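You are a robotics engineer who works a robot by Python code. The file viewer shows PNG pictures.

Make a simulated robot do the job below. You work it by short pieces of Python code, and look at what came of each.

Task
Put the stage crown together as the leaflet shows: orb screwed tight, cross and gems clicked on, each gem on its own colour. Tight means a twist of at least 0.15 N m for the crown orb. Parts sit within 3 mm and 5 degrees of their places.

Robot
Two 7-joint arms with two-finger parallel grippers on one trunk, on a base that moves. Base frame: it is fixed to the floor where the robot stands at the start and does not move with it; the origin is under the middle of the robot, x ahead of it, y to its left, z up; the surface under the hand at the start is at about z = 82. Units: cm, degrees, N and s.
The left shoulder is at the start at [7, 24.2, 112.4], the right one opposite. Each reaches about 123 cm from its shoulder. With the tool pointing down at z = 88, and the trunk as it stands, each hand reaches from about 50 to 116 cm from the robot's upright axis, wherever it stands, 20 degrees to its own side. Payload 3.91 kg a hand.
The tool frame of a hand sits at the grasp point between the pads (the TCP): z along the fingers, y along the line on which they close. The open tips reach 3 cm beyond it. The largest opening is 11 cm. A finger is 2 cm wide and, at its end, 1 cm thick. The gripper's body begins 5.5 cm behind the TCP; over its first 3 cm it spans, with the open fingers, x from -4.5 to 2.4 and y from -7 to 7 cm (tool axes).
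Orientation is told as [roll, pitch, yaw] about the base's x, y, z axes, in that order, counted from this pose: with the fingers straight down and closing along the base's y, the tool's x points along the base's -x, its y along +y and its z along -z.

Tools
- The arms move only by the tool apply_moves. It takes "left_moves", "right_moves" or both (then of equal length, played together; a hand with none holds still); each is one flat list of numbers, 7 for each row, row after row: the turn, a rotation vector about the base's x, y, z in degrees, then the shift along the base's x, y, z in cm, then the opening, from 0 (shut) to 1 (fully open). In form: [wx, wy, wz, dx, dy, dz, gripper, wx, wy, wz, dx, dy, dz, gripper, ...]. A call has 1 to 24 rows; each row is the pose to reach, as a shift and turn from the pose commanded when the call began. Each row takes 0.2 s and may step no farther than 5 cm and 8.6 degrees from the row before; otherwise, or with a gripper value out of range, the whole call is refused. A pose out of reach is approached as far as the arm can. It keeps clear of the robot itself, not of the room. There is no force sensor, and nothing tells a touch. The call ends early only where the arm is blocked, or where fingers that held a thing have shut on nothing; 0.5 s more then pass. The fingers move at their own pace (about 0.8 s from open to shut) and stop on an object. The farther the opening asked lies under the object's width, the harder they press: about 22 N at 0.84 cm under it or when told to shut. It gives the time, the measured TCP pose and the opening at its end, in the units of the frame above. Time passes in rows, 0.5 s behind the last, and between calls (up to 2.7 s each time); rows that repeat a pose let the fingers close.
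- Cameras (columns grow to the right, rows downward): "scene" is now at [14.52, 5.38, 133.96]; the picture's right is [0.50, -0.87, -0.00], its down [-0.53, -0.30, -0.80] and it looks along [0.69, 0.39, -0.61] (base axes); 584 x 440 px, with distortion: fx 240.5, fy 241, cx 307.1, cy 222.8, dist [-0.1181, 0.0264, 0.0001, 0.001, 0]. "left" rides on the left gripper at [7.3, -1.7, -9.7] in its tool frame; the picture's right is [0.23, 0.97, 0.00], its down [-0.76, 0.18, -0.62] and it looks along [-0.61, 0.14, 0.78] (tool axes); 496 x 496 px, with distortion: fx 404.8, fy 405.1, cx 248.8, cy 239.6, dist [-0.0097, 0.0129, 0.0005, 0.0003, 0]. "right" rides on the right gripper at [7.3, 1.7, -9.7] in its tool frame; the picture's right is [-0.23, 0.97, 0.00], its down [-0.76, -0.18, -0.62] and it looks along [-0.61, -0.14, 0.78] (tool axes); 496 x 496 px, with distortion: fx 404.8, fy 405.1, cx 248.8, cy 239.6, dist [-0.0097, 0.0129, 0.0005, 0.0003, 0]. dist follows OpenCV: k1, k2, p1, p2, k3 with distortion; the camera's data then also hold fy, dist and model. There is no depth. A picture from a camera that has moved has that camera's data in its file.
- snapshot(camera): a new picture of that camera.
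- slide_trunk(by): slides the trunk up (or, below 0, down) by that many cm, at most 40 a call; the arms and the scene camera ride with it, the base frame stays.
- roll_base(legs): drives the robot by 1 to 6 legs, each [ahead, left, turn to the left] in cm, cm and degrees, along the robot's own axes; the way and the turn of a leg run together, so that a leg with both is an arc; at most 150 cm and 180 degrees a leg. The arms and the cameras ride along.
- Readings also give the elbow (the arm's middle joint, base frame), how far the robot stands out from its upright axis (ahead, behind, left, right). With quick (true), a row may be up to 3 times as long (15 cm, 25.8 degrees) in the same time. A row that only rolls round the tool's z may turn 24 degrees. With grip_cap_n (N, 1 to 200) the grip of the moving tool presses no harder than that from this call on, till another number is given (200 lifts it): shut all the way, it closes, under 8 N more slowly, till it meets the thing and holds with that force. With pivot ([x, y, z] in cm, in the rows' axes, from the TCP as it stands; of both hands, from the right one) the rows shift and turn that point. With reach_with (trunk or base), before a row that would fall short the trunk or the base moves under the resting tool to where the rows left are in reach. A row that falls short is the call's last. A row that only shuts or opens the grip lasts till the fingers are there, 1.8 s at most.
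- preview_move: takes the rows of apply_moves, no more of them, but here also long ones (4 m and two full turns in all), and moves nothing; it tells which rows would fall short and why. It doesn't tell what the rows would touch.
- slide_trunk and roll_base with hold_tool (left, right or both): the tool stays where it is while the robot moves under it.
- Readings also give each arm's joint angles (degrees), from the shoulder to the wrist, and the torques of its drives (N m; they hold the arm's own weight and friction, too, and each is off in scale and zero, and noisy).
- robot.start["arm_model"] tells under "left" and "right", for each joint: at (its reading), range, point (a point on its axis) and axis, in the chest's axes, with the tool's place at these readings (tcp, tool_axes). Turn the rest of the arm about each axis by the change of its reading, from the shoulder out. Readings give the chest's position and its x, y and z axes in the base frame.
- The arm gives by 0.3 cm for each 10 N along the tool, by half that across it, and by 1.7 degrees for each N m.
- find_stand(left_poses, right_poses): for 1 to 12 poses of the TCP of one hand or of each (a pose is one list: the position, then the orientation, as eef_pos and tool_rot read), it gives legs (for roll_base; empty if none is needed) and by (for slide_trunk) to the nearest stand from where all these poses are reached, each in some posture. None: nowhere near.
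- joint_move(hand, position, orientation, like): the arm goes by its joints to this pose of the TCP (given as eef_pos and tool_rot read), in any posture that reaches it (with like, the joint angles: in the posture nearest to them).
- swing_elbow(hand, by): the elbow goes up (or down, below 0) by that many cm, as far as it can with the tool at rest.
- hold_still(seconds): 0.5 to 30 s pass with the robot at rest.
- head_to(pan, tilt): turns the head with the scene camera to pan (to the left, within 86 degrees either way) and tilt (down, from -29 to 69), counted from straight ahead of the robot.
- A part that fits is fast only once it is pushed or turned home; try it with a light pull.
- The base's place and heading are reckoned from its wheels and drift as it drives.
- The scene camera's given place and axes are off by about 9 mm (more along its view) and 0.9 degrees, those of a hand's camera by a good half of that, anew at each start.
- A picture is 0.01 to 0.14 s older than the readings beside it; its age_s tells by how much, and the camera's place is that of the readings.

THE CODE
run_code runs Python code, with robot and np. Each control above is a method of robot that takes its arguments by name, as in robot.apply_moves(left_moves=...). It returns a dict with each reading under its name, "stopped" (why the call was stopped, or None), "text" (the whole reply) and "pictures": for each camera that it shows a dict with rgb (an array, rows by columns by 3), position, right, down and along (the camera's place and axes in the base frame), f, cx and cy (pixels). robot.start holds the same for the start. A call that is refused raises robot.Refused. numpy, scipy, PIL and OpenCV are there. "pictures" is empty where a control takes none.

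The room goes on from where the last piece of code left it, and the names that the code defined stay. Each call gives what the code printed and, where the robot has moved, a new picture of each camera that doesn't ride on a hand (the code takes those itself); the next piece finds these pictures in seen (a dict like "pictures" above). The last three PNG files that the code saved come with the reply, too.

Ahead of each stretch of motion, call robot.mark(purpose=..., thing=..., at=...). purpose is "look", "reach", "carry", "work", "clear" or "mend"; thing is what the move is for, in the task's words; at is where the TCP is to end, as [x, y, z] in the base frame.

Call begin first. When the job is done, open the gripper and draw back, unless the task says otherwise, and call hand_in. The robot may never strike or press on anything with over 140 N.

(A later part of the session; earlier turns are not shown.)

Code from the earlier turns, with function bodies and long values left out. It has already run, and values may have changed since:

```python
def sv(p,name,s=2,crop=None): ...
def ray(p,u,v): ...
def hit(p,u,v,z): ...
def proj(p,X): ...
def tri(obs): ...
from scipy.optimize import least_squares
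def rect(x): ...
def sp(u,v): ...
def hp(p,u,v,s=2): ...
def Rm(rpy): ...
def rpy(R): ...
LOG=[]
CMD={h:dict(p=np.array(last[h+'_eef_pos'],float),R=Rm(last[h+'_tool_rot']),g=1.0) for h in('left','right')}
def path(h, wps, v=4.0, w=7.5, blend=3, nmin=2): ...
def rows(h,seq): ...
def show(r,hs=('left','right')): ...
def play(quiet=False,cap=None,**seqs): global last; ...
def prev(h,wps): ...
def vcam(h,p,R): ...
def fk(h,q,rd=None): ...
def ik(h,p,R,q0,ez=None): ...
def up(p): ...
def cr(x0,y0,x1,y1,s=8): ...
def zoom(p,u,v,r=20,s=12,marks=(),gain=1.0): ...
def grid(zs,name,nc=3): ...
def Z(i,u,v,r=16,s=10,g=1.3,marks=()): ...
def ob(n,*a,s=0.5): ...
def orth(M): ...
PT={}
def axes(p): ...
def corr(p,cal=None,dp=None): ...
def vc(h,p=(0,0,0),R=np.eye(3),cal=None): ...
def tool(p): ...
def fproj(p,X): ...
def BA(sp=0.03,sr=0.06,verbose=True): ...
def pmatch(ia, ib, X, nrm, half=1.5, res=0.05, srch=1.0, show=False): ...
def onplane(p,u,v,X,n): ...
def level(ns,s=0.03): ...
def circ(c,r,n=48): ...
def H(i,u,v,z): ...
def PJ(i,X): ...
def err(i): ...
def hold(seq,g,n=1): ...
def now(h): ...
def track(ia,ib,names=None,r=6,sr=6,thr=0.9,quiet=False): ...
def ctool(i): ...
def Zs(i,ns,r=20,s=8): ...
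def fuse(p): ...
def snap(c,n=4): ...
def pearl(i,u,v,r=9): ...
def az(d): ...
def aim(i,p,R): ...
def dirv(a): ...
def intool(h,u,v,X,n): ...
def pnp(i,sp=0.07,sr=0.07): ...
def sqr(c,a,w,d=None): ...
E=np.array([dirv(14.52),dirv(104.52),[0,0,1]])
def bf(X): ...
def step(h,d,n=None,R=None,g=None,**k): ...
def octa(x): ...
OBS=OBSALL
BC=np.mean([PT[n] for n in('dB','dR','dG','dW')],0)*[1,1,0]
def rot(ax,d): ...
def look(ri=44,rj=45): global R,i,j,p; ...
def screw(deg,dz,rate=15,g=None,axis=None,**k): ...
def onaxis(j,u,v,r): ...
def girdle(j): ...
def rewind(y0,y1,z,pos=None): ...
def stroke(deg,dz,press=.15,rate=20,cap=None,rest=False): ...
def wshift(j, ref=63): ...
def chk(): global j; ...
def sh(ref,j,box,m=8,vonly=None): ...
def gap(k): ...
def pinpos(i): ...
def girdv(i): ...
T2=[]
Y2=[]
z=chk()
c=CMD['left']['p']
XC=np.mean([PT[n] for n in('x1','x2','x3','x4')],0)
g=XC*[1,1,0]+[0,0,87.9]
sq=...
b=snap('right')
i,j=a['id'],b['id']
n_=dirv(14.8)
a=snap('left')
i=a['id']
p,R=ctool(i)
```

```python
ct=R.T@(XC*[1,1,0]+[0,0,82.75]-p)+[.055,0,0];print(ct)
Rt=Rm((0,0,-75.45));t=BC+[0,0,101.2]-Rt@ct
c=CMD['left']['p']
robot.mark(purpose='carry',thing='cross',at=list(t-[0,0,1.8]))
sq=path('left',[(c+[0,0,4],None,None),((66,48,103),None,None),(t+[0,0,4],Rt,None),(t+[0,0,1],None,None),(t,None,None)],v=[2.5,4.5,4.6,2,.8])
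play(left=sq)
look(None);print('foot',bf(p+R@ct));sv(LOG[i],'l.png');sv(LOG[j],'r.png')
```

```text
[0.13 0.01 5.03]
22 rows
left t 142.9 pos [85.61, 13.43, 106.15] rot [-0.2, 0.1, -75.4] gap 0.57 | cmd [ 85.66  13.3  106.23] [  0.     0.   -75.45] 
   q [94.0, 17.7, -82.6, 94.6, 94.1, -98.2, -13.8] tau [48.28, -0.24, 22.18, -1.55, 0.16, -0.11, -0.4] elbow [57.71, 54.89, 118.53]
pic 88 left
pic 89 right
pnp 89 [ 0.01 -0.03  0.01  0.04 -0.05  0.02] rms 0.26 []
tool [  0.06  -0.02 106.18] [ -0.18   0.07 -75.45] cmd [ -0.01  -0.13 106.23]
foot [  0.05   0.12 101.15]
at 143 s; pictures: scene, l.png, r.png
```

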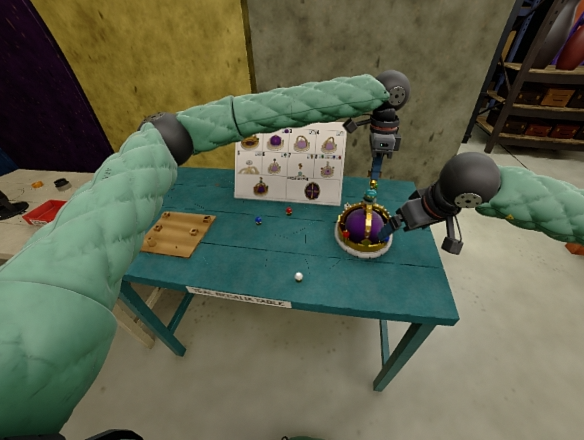

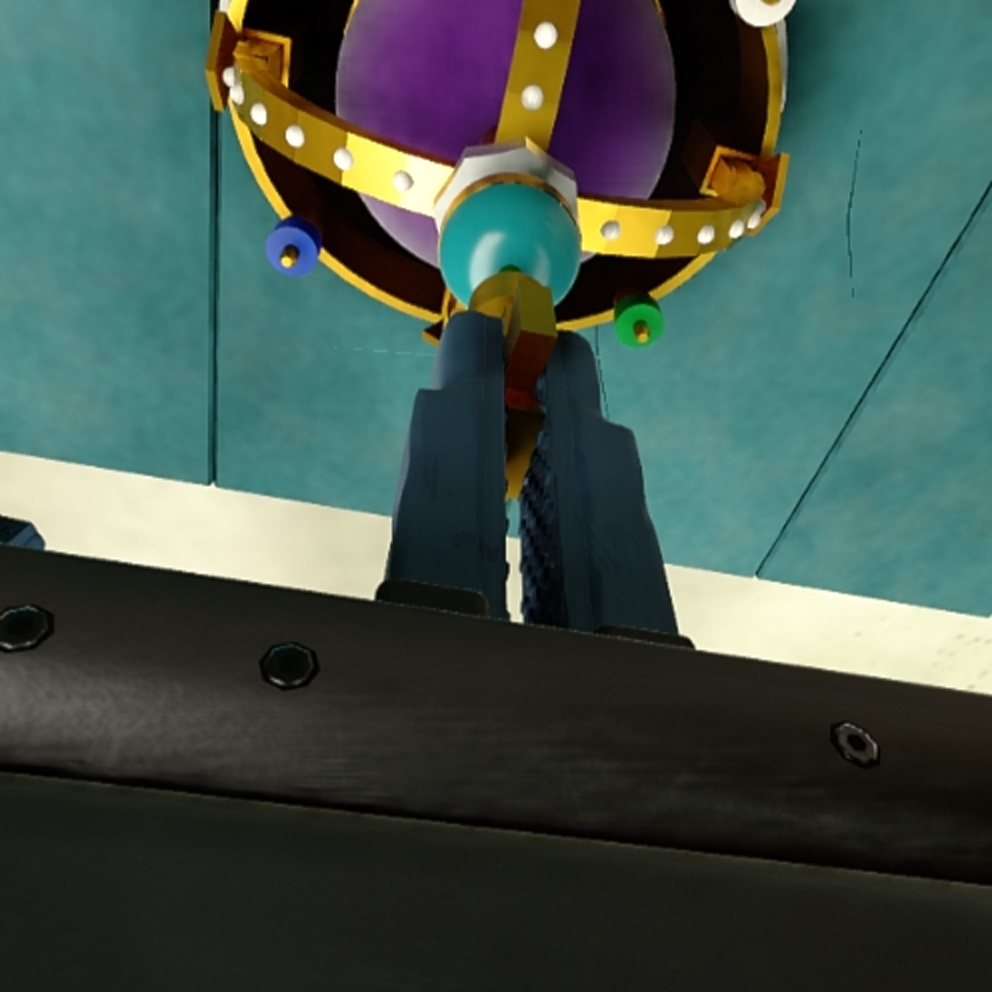

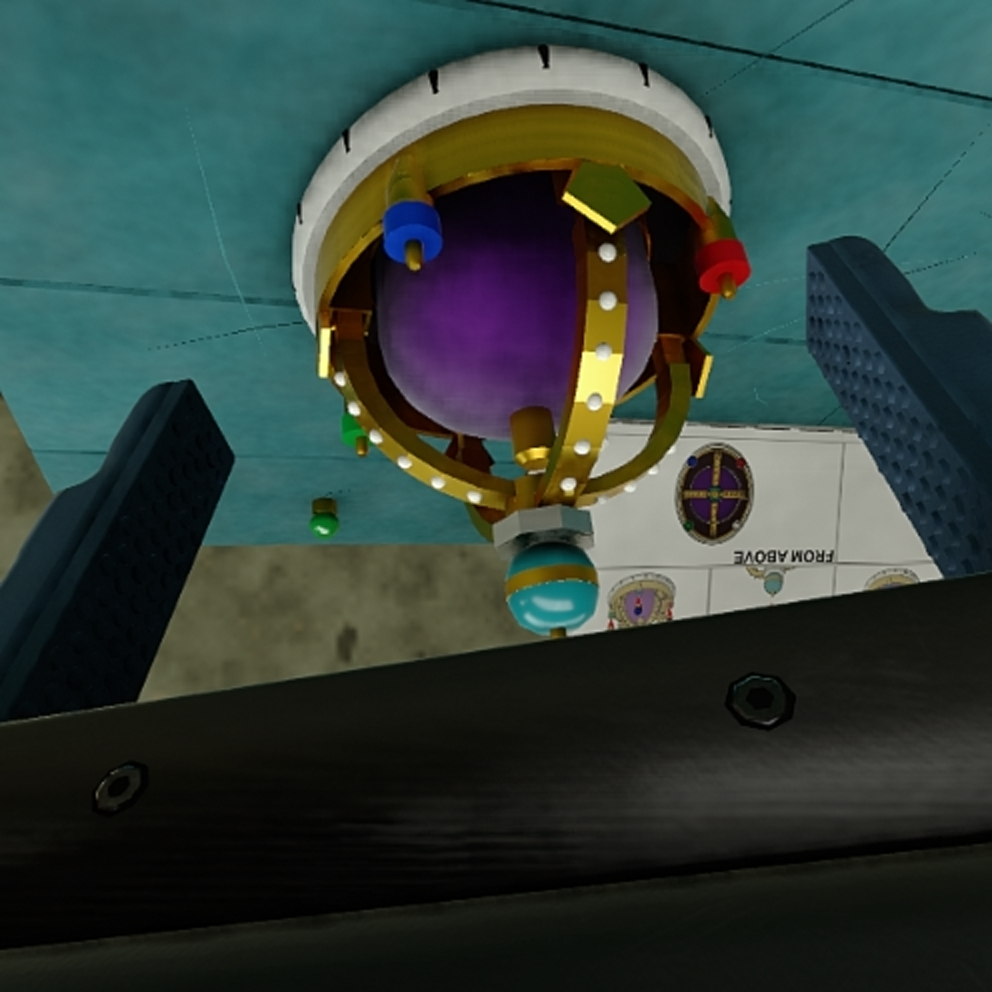

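```python
track(16,88,['dB','pB','dG','pG'],r=9,thr=.8);pnp(88);p,R=ctool(88);print('foot',bf(p+R@ct))
mk=PJ(88,np.r_[circ(BC+[0,0,98.06],1.72),circ(BC+[0,0,99.43],.28,16),circ(p+R@ct,.9)])
grid([Z(88,255,130,50,9,1.4,mk)],'a.png',1)
```

```text
[('dB', [1.2, -1.1]), ('pB', [0.6, -0.7]), ('dG', [0.5, -1.2]), ('pG', [1.2, -0.7])]
pnp 88 [-0.05  0.05  0.01 -0.03 -0.02 -0.01] rms 0.34 []
foot [  0.01   0.05 101.19]
at 143 s; pictures: a.png
```

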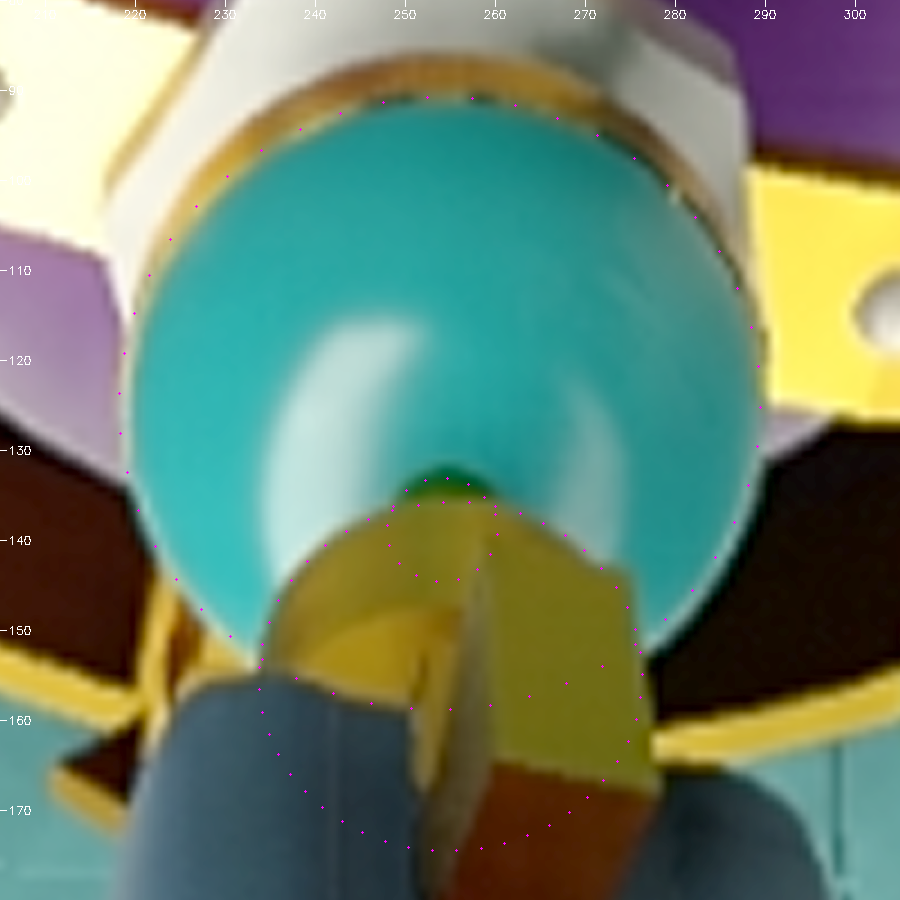

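```python
robot.mark(purpose='work',thing='cross',at=list(CMD['left']['p']-[0,0,1.8]))
step('left',np.array([0,0,-1.8])+E[1]*.02+E[0]*.01,5)
look(88);print('foot',bf(p+R@ct))
def cv(): return [Z(i,255,150,60,4,1.4,PJ(i,np.r_[circ(BC+[0,0,98.06],1.72),circ(p+R@ct,.9)])),Z(j,277,300,24,10,1.5)]
grid(cv(),'a.png',2)
```

```text
5 rows
left t 144.2 pos [85.72, 13.27, 104.69] rot [-0.1, 0.1, -75.4] gap 0.57 | cmd [ 85.66  13.33 104.43] [  0.     0.   -75.45] 
   q [92.9, 17.7, -83.1, 94.8, 93.1, -97.4, -13.6] tau [46.92, -0.36, 20.66, -0.82, -0.04, 0.34, -0.24] elbow [57.82, 54.98, 117.77]
pic 90 left
pic 91 right
pnp 90 [-0.03 -0.03 -0.04  0.02 -0.02 -0.01] rms 0.33 []
pnp 91 [ 0.02 -0.02  0.01  0.04 -0.06  0.02] rms 0.25 []
tool [  0.03  -0.15 104.61] [ -0.14   0.1  -75.37] cmd [  0.    -0.11 104.43]
foot [ 0.02 -0.   99.58]
at 144 s; pictures: scene, a.png
```

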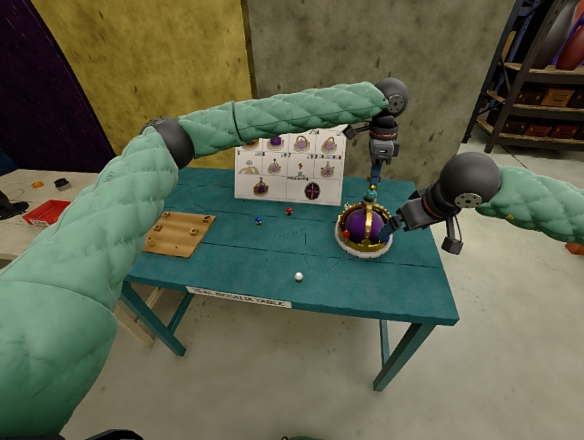

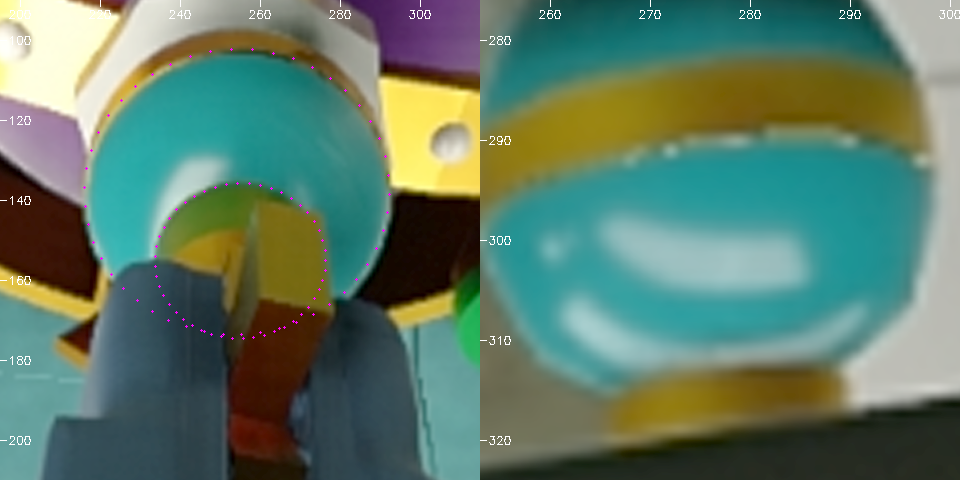

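```python
step('left',[0,0,-.5],2)
look(90);print('foot',bf(p+R@ct))
grid(cv(),'a.png',2)
```

```text
2 rows
left t 145.0 pos [85.68, 13.26, 104.69] rot [0.0, 0.1, -75.4] gap 0.57 | cmd [ 85.66  13.33 103.93] [  0.     0.   -75.45] 
   q [93.6, 17.7, -84.2, 94.7, 93.5, -96.5, -13.8] tau [39.16, -0.88, 13.7, -2.21, 0.22, 0.15, -0.49] elbow [57.63, 55.26, 118.3]
pic 92 left
pic 93 right
pnp 92 [ 0.01 -0.08 -0.05  0.04  0.   -0.  ] rms 0.33 []
pnp 93 [-0.08 -0.03  0.02  0.01 -0.05 -0.  ] rms 0.28 []
tool [ -0.03  -0.12 104.56] [  0.01   0.07 -75.38] cmd [  0.    -0.11 103.93]
foot [-0.02  0.02 99.53]
at 145 s; pictures: scene, a.png
```

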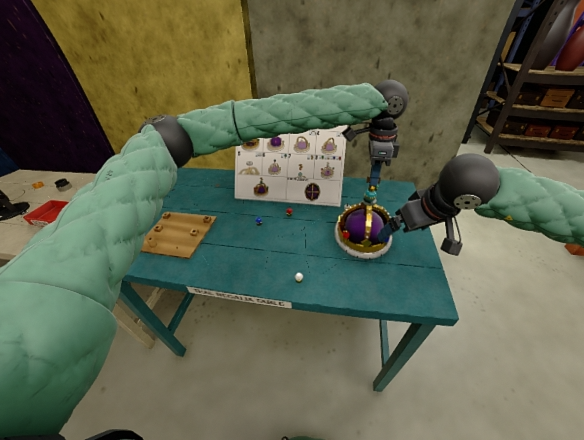

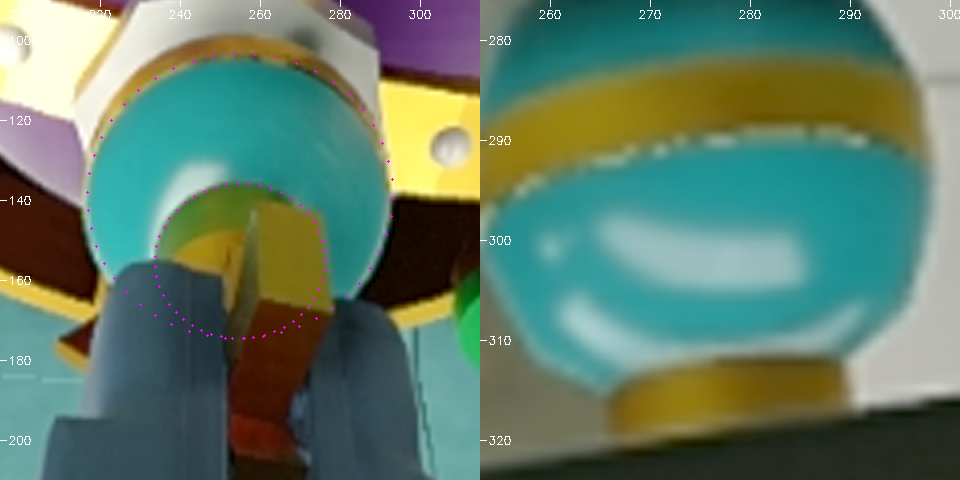

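```python
j0=j
step('left',[0,0,.92],3)
look(90);print('foot',bf(p+R@ct))
print('knob',sh(j0,j,(252,200,282,222)),'orb',sh(j0,j,(250,275,302,296)),'foot',sh(j0,j,(268,307,288,315),m=5),'short',sh(j0,j,(231,242,243,254)),'long',sh(j0,j,(280,236,291,247)),'leaflet',sh(j0,j,(340,225,376,270)))
grid(cv(),'a.png',2)
```

```text
3 rows
left t 146.1 pos [85.71, 13.27, 104.71] rot [-0.1, 0.2, -75.4] gap 0.57 | cmd [ 85.66  13.33 104.85] [  0.     0.   -75.45] 
   q [93.7, 17.8, -84.0, 95.0, 93.6, -96.8, -13.5] tau [50.16, 2.03, 23.41, -1.21, 0.07, -0.07, -0.38] elbow [57.79, 55.3, 118.4]
pic 94 left
pic 95 right
pnp 94 [ 0.01 -0.02 -0.03  0.01  0.    0.  ] rms 0.32 []
pnp 95 [ 0.04  0.03  0.08  0.02 -0.1   0.04] rms 0.26 []
tool [ -0.02  -0.17 104.66] [ -0.07   0.22 -75.43] cmd [  0.    -0.11 104.85]
foot [-0.02 -0.02 99.63]
knob [ 0.62 -0.12  0.96] orb [0.75 1.25 0.98] foot [0.25 1.38 0.99] short [0.5  1.   0.99] long [0.62 1.12 0.99] leaflet [0.62 0.   0.99]
at 146 s; pictures: scene, a.png
```

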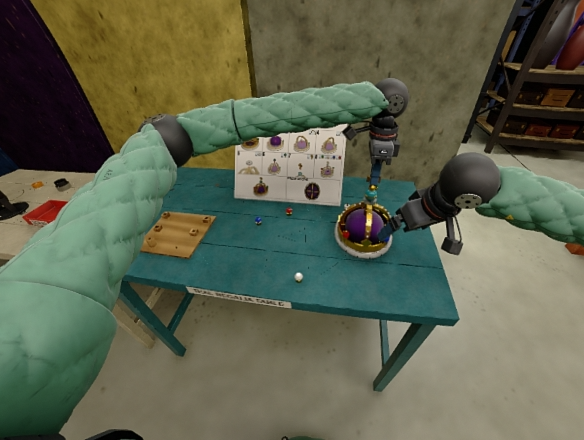

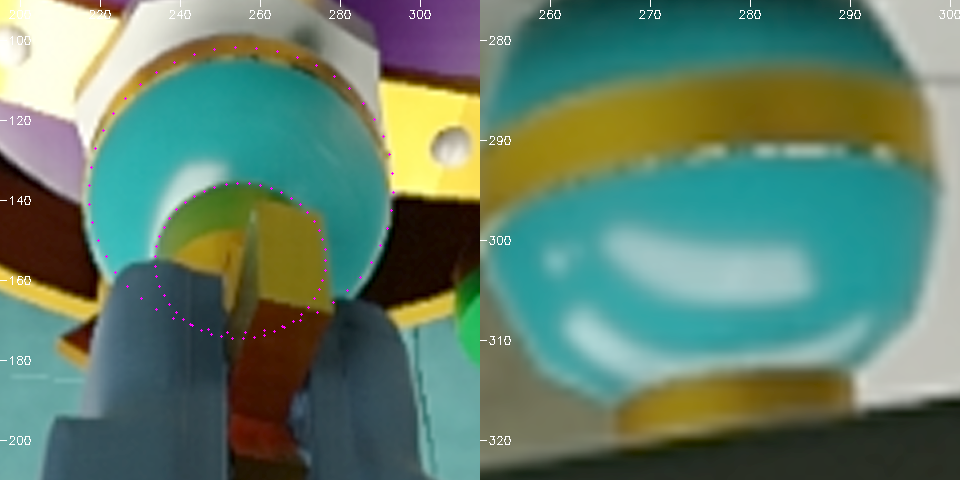

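```python
GW,e=tri([(corr(k),u,v) for k,(u,v,s_) in OBS['gW'].items()]);print('white',GW,e)
GR=H(0,289.6,205.1,83.7);print('red',GR,'blue',PT['gB'],'green',PT['gG'])
c=CMD['left']['p']-[0,0,.33];Rc=CMD['left']['R']
robot.mark(purpose='clear',thing='cross',at=list(c+[0,0,6]))
play(left=[(c,Rc,0),(c,Rc,0.3)],quiet=True)
g=GR*[1,1,0]+[0,0,89]
robot.mark(purpose='reach',thing='red gem',at=list(g-[0,0,3.5]))
sq=path('left',[(c+[0,0,6.5],None,None),((85.6,25,109),Rm((0,0,-55)),.42),(g+[0,0,8],Rm((0,0,-26.4)),None),(g+[0,0,1],None,None),(g,None,None)],v=[2.5,4,4.5,3,1])
print(np.array([np.r_[s_[0],rpy(s_[1])[2]] for s_ in sq]))
play(left=sq)
a=snap('left');b=snap('right');i,j=a['id'],b['id'];print(ctool(i)[0],rpy(ctool(i)[1]));sv(a,'l.png');sv(b,'r.png');grid([Z(i,255,155,45,9,1.3)],'a.png',1)
```

```text
white [61.01 25.35 83.57] [0.05, 0.05]
red [85.96 40.56 83.7 ] blue [76.79 47.89 83.77] green [114.68  15.    83.73]
[[ 85.66  13.33 104.89 -75.45]
 [ 85.66  13.33 106.04 -75.45]
 [ 85.66  13.37 107.91 -75.37]
 [ 85.66  14.32 109.54 -73.71]
 [ 85.65  16.48 110.2  -69.93]
 [ 85.63  19.83 109.88 -64.06]
 [ 85.63  23.53 108.78 -57.51]
 [ 85.66  27.12 107.05 -51.06]
 [ 85.73  30.52 104.75 -44.86]
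 [ 85.81  33.94 102.11 -38.57]
 [ 85.88  37.14  99.45 -32.68]
 [ 85.93  39.33  96.73 -28.66]
 [ 85.96  40.42  93.94 -26.65]
 [ 85.96  40.56  91.5  -26.4 ]
 [ 85.96  40.56  89.86 -26.4 ]
 [ 85.96  40.56  89.14 -26.4 ]
 [ 85.96  40.56  89.   -26.4 ]]
17 rows
left t 151.2 pos [86.03, 40.44, 88.99] rot [-0.2, 0.2, -26.6] gap 4.68 | cmd [85.96 40.56 89.  ] [  0.    0.  -26.4] 
   q [84.0, 38.8, -88.1, 95.4, 84.9, -88.5, 14.2] tau [45.96, 1.61, 20.74, -0.04, -0.04, -0.12, -0.53] elbow [45.05, 69.9, 110.51]
pic 96 left
pic 97 right
[86.1  40.45 88.91] [ -0.14   0.15 -26.66]
at 151 s; pictures: scene, l.png, r.png, a.png
```

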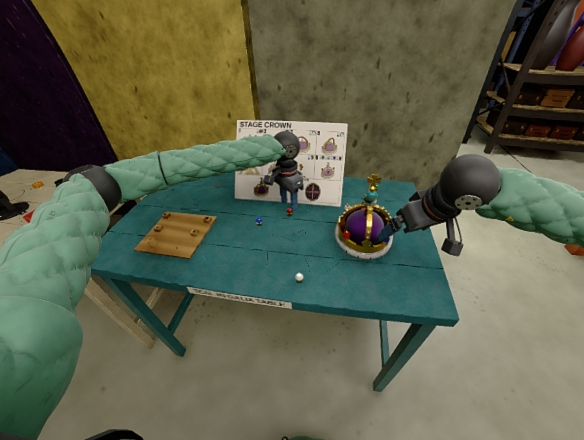

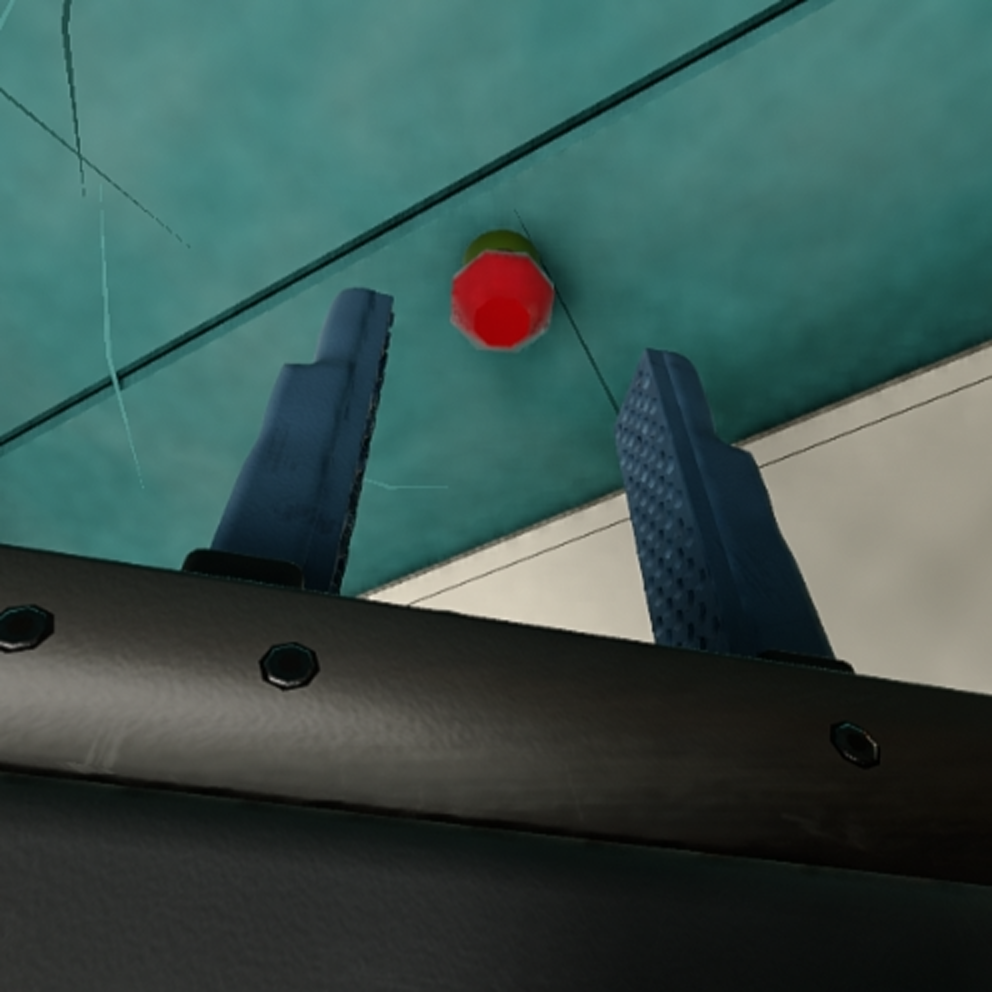

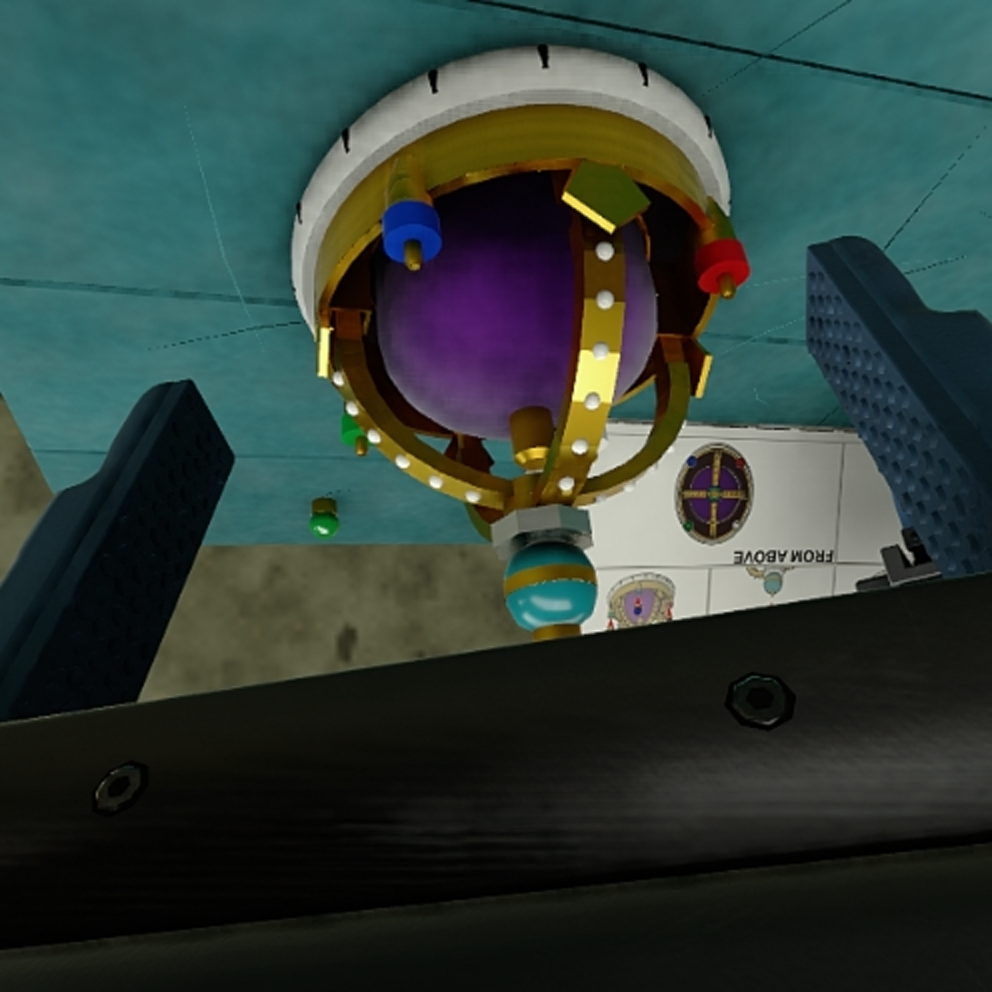

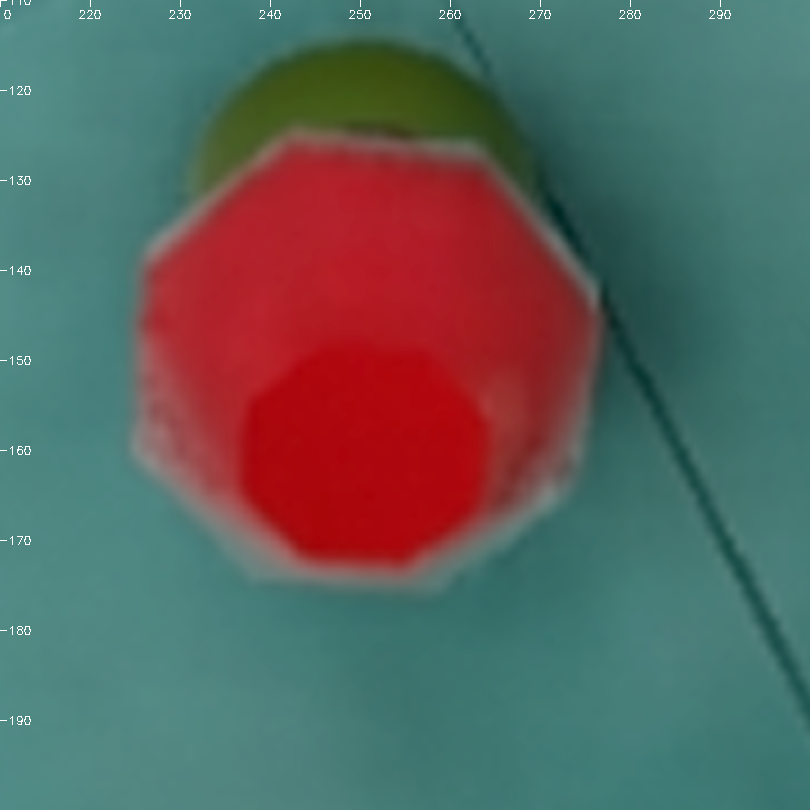

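```python
TZ=82.02
def ring8(c,r,a): t=np.radians(a+45*np.arange(8));return np.array(c)+r*np.stack([np.cos(t),np.sin(t),0*t],1)
def near(m,o): o=np.array(o,float);return np.array([m[np.argmin(np.linalg.norm(m-q,axis=1))]-q for q in o]).ravel()
lo=[(242.4,124.2),(263.1,125.9),(226.2,138.3),(276.8,142.2)];hi=[(224.7,160.6),(238.1,174.7),(258.6,176),(274.1,164.4)]
def f(x):
    c=lambda z:[x[0],x[1],TZ+z]
    return np.r_[near(PJ(96,ring8(c(x[3]),x[5],x[2])),lo),near(PJ(96,ring8(c(x[4]),x[5],x[2])),hi),PJ(96,c(x[6]))-(250.4,160.8),PJ(96,circ(c(0),.9,200))[:,1].min()-114.4]
s_=least_squares(f,[86,40.5,-10,1.4,1.9,1.1,2.6]);print(s_.x,s_.fun);GM=s_.x
def gem(c,a,R=np.eye(3),up=1):
    q=np.r_[circ([0,0,0],.9,24),ring8([0,0,GM[3]],GM[5],a),ring8([0,0,GM[4]],GM[5],a),ring8([0,0,GM[6]],.58,a)]*[1,1,up];return q@R.T+c
grid([Z(96,251,150,40,6,1.3,PJ(96,gem([GM[0],GM[1],TZ],GM[2]))),Z(5,161,258,20,12,1.3,PJ(5,gem([*PT['gG'][:2],TZ],0)))],'a.png',2)
```

```text
[85.76 40.37  3.92  1.6   1.94  1.15  2.62] [-0.38  0.49  0.37  0.54 -0.19 -0.58 -0.17 -0.45 -0.09 -0.01  0.15 -0.12
 -0.16  0.09  0.32  0.01  0.16 -0.    0.  ]
at 151 s; pictures: a.png
```

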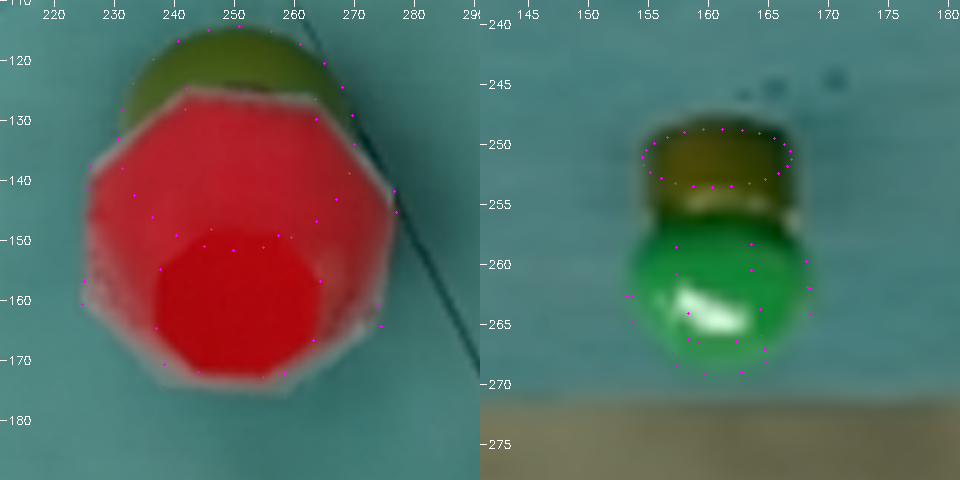

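```python
def grab(h,xy,yaw,z=85.95):
    global i,p,R
    g=np.array([xy[0],xy[1],z])
    play(**{h:hold(path(h,[(g+[0,0,1.5],Rm((0,0,yaw)),None),(g,None,0.32)],v=[1.5,1.0],blend=2),0)})
    a=snap(h);i=a['id'];p,R=ctool(i);print(p,rpy(R))
grab('left',GM[:2]+[-.05,.04],-18.6)
gt=R.T@(np.r_[GM[:2],TZ]-p);print(gt)
grid([Z(i,255,190,45,9,1.3,fproj(vc('left'),gem(gt*[1,0,1],22.5,up=-1)))],'a.png',1)
```

```text
6 rows
left t 153.2 pos [85.74, 40.42, 85.96] rot [-0.4, -0.1, -18.7] gap 2.03 | cmd [85.71 40.41 85.95] [  0.    0.  -18.6] 
   q [81.8, 38.9, -88.2, 95.5, 83.1, -86.9, 22.1] tau [45.91, 1.82, 22.34, -0.73, 0.0, -0.03, -0.52] elbow [44.45, 70.33, 108.57]
pic 98 left
[85.71 40.45 85.88] [ -0.31  -0.12 -18.73]
[-0.07 -0.05  3.86]
at 153 s; pictures: scene, a.png
```

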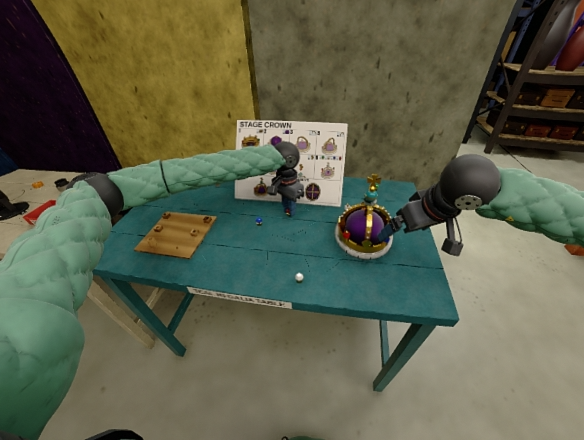

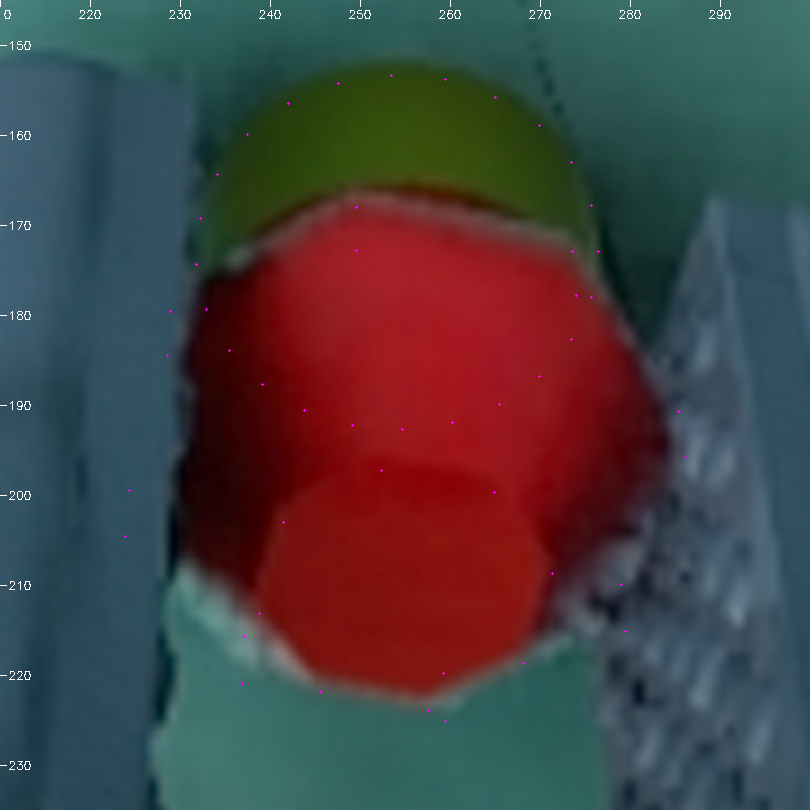

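```python
gt=np.array([0,0,3.87]);Rt=Rm((0,0,-26.4));post=(PT['dR']+PT['pR'])/2;post[2]=PT['dR'][2];print(post)
t=post+[0,0,1.6]-Rt@gt;c=CMD['left']['p']
robot.mark(purpose='carry',thing='red gem',at=list(t-[0,0,1.6]))
sq=path('left',[(c+[0,0,4],None,None),((81,31,96),Rt,None),(t+[-.5,.3,4],None,None),(t+[0,0,1],None,None),(t,None,None)],v=[2.5,4,4,2,.8])
play(left=sq)
look(None);print('foot-post',p+R@gt-post);sv(LOG[i],'l.png');sv(LOG[j],'r.png')
def gv(ang=22.5):
    G=gem(gt,ang,up=-1)@R.T+p;D=np.r_[circ(post,1.0,24),circ(post-[0,0,1],1.0,24),[post+[0,0,.85]]]
    return [Z(i,255,175,60,5,1.3,PJ(i,np.r_[G,D])),Z(j,*PJ(j,post+[0,0,1]),30,10,1.3,PJ(j,np.r_[G[:24],D]))]
grid(gv(),'a.png',2)
```

```text
[77.6  17.41 88.08]
14 rows
left t 156.3 pos [77.64, 17.39, 93.44] rot [0.0, 0.5, -26.1] gap 2.03 | cmd [77.6  17.41 93.55] [  0.    0.  -26.4] 
   q [86.7, 26.1, -87.4, 108.6, 87.3, -92.1, 40.3] tau [46.26, 0.63, 20.91, 1.44, -0.01, 0.29, -0.28] elbow [53.2, 61.74, 111.54]
pic 99 left
pic 100 right
pnp 100 [ 0.01  0.04  0.01 -0.02 -0.01  0.01] rms 0.21 []
tool [-6.68  5.84 93.38] [ -0.06   0.42 -26.22] cmd [-6.78  5.86 93.55]
foot-post [0.07 0.01 1.43]
at 156 s; pictures: scene, l.png, r.png, a.png
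```

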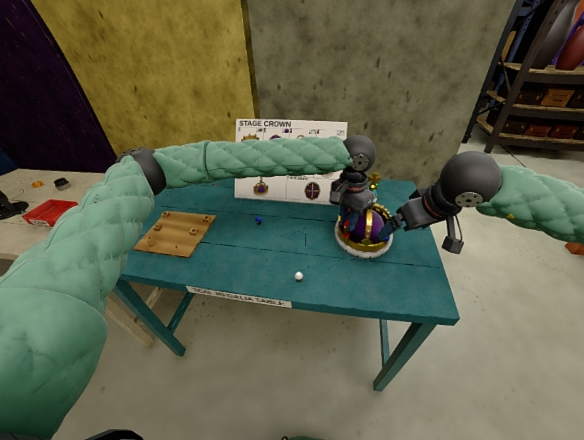

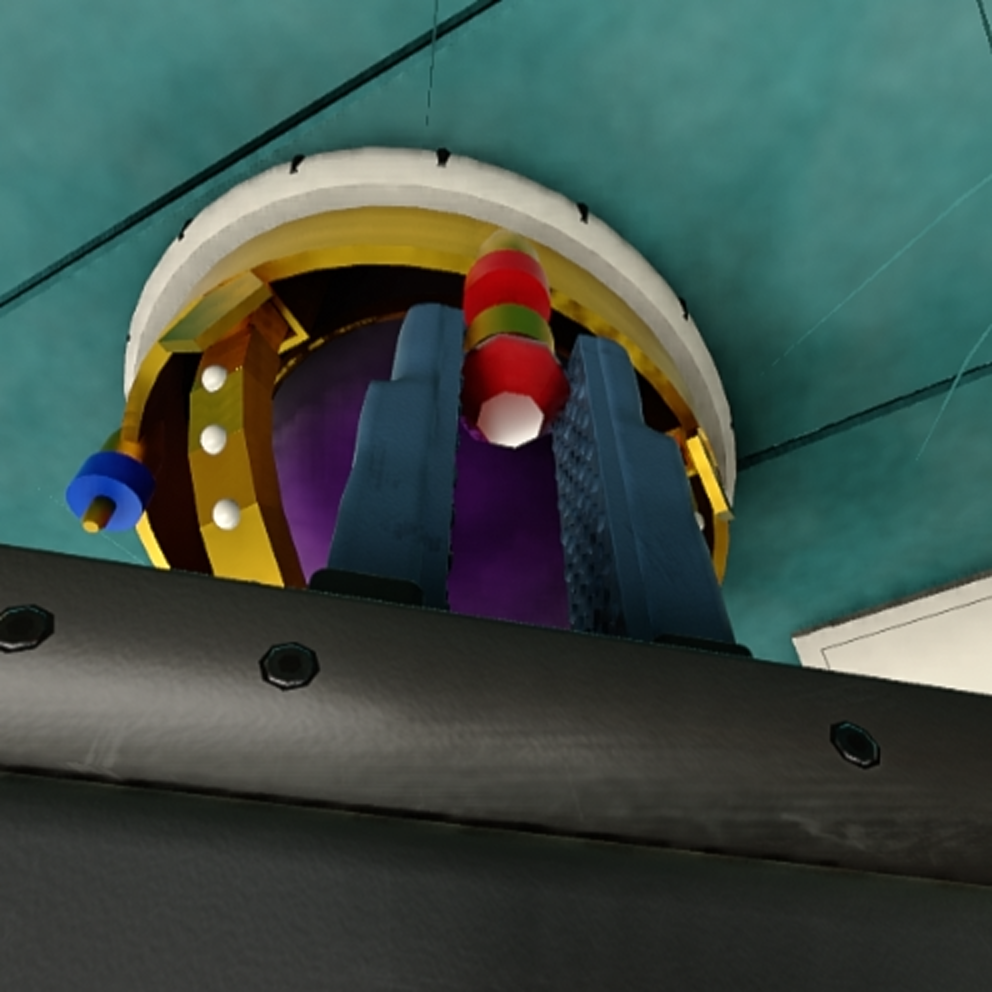

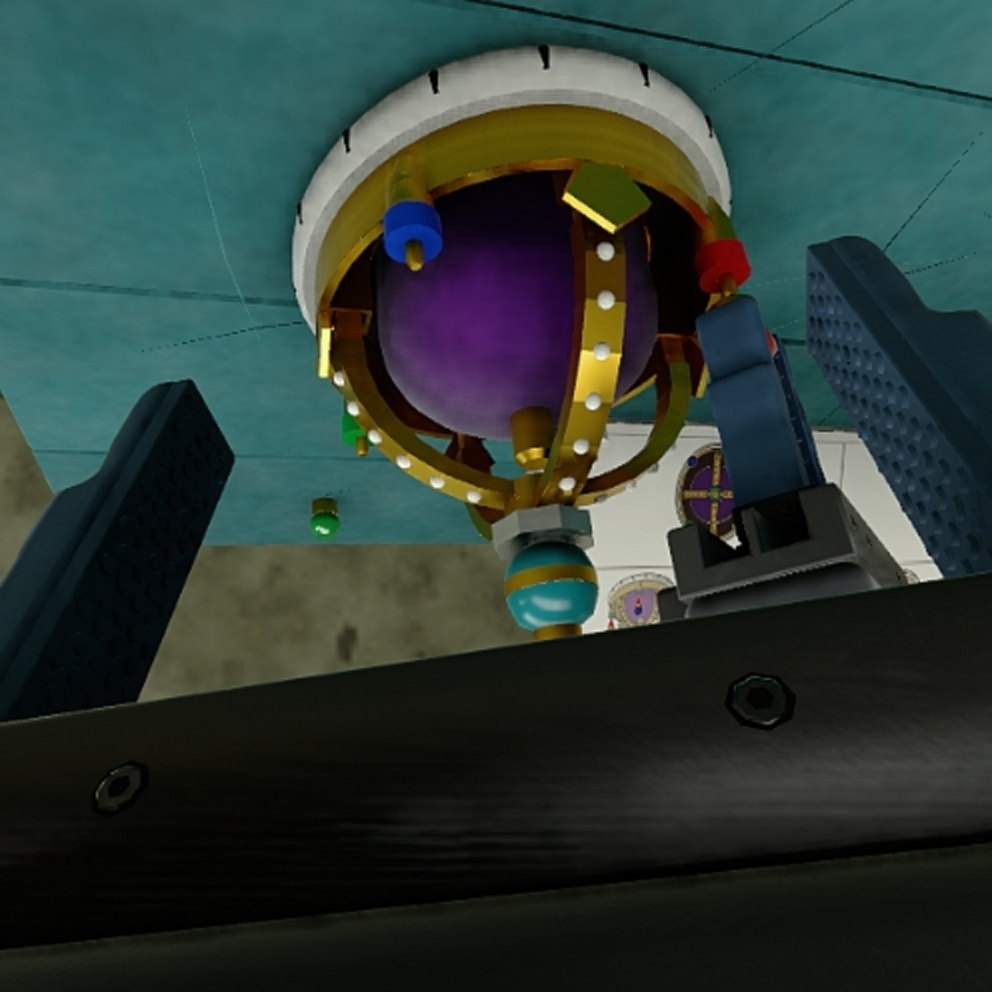

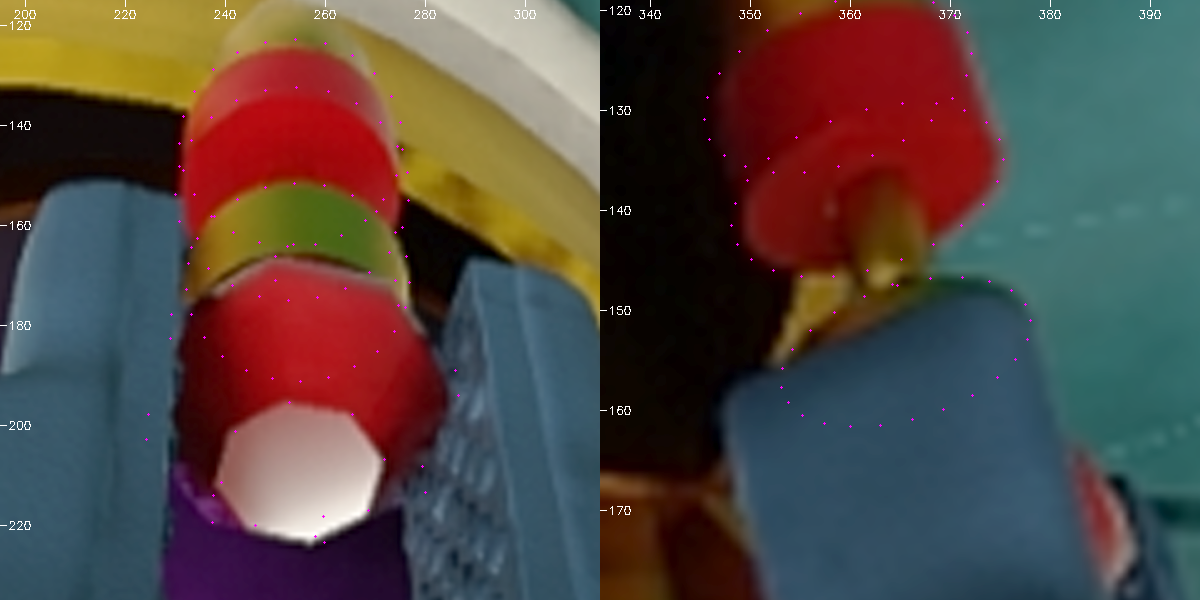

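```python
def gv(ang=22.5):
    G=gem(gt,ang,up=-1)@R.T+p;D=np.r_[circ(post,.92,24),circ(post-[0,0,.8],.92,24),[post+[0,0,.85]]]
    return [Z(i,255,175,60,5,1.3,PJ(i,np.r_[G,D])),Z(j,*PJ(j,post+[0,0,1]),30,10,1.3,PJ(j,np.r_[G[:24],D]))]
robot.mark(purpose='work',thing='red gem',at=list(CMD['left']['p']-[0,0,1.6]))
step('left',[0,0,-1.6],4)
look(None);print('foot-post',p+R@gt-post);grid(gv(),'a.png',2)
```

```text
4 rows
left t 157.5 pos [77.63, 17.48, 92.18] rot [-0.1, 0.3, -26.2] gap 1.99 | cmd [77.6  17.41 91.95] [  0.    0.  -26.4] 
   q [85.6, 26.1, -88.2, 108.5, 86.0, -91.0, 40.2] tau [40.72, -0.76, 18.74, 0.33, -0.3, 0.54, -0.56] elbow [53.33, 61.78, 111.11]
pic 101 left
pic 102 right
pnp 102 [ 0.01 -0.06 -0.01  0.03 -0.    0.01] rms 0.15 []
tool [-6.75  5.83 92.11] [ -0.12   0.22 -26.24] cmd [-6.78  5.86 91.95]
foot-post [ 0.02 -0.02  0.16]
at 157 s; pictures: scene, a.png
```

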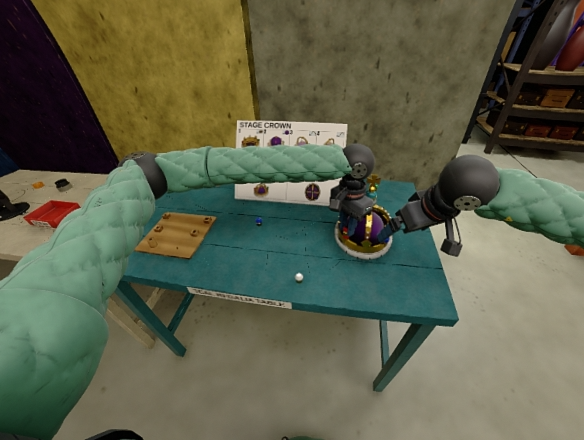

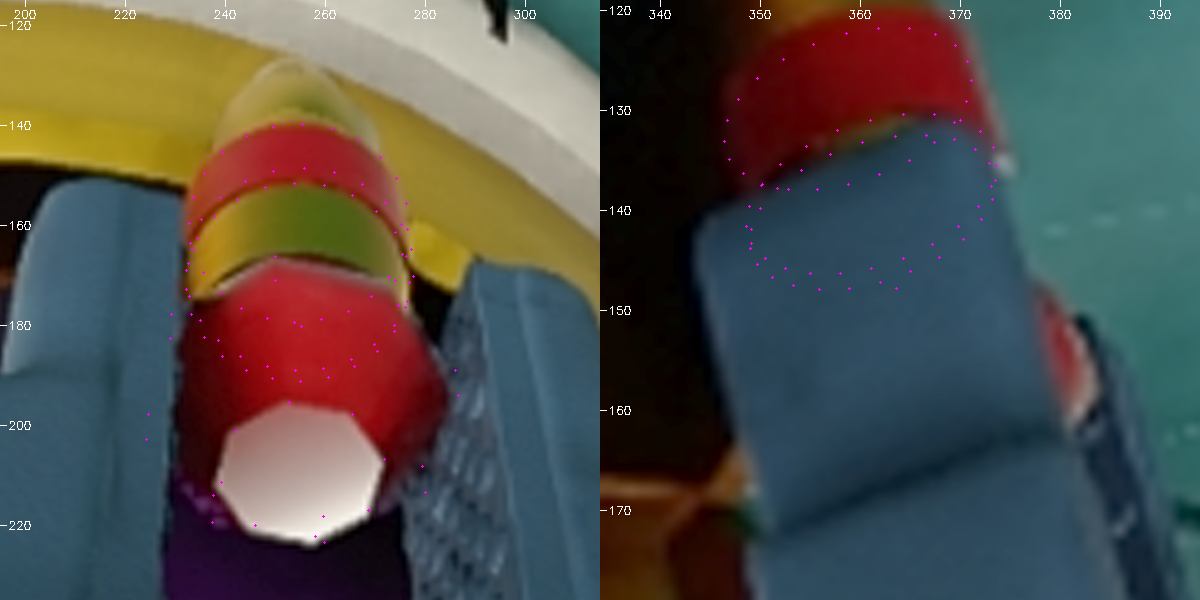

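```python
def prof(i,u=255,v0=125,v1=172):
    a=LOG[i]['rgb'][v0:v1,u-3:u+4].astype(float).mean(1);d=np.linalg.norm(np.diff(a,axis=0),axis=1);out=[]
    for k in range(1,len(d)-1):
        if d[k]>14 and d[k]>=d[k-1] and d[k]>d[k+1]:out.append(round(v0+k+.5+float((d[k+1]-d[k-1])/(d[k-1]+d[k]+d[k+1])),1))
    return out
print(prof(99),prof(101))
step('left',[0,0,-.35],2)
look(None);print('foot-post',p+R@gt-post,prof(i));z0=gv();j0=j
step('left',[0,0,.78],3)
look(None);print('foot-post',p+R@gt-post,prof(i));z1=gv()
print('post',sh(j0,j,(340,100,375,126)),'leaflet',sh(j0,j,(190,100,222,136)))
grid(z0+z1,'a.png',2)
```

```text
[151.5, 166.5, 169.4] [127.6, 137.6, 139.6, 151.6, 165.8, 167.3, 169.4]
2 rows
left t 158.0 pos [77.63, 17.48, 92.18] rot [-0.1, 0.3, -26.2] gap 1.99 | cmd [77.6  17.41 91.6 ] [  0.    0.  -26.4] 
   q [85.5, 26.0, -88.3, 108.4, 86.0, -91.1, 40.2] tau [37.29, -0.88, 16.52, -2.84, -0.99, 1.42, -0.35] elbow [53.45, 61.48, 111.43]
pic 103 left
pic 104 right
pnp 104 [ 0.01 -0.04 -0.01  0.02  0.    0.01] rms 0.11 []
tool [-6.74  5.83 92.11] [ -0.1    0.27 -26.25] cmd [-6.78  5.86 91.6 ]
foot-post [ 0.02 -0.02  0.16] [127.7, 137.6, 139.6, 151.5, 165.8, 167.3, 169.4]
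3 rows
left t 158.8 pos [77.65, 17.44, 92.18] rot [0.0, 0.5, -26.2] gap 2.03 | cmd [77.6  17.41 92.38] [  0.    0.  -26.4] 
   q [85.6, 26.0, -88.2, 108.5, 86.0, -91.3, 40.4] tau [47.43, -1.35, 23.6, -1.01, -0.57, 1.06, -0.44] elbow [53.45, 61.48, 111.43]
pic 105 left
pic 106 right
pnp 106 [-0.    0.01  0.02 -0.01 -0.01  0.  ] rms 0.19 []
tool [-6.76  5.87 92.18] [ -0.03   0.42 -26.17] cmd [-6.78  5.86 92.38]
foot-post [-0.01  0.02  0.23] [126.4, 128.4, 137.8, 139.7, 152.4, 165.8, 167.3]
post [0.75 0.   0.99] leaflet [0.5  0.25 0.99]
at 159 s; pictures: scene, a.png
```

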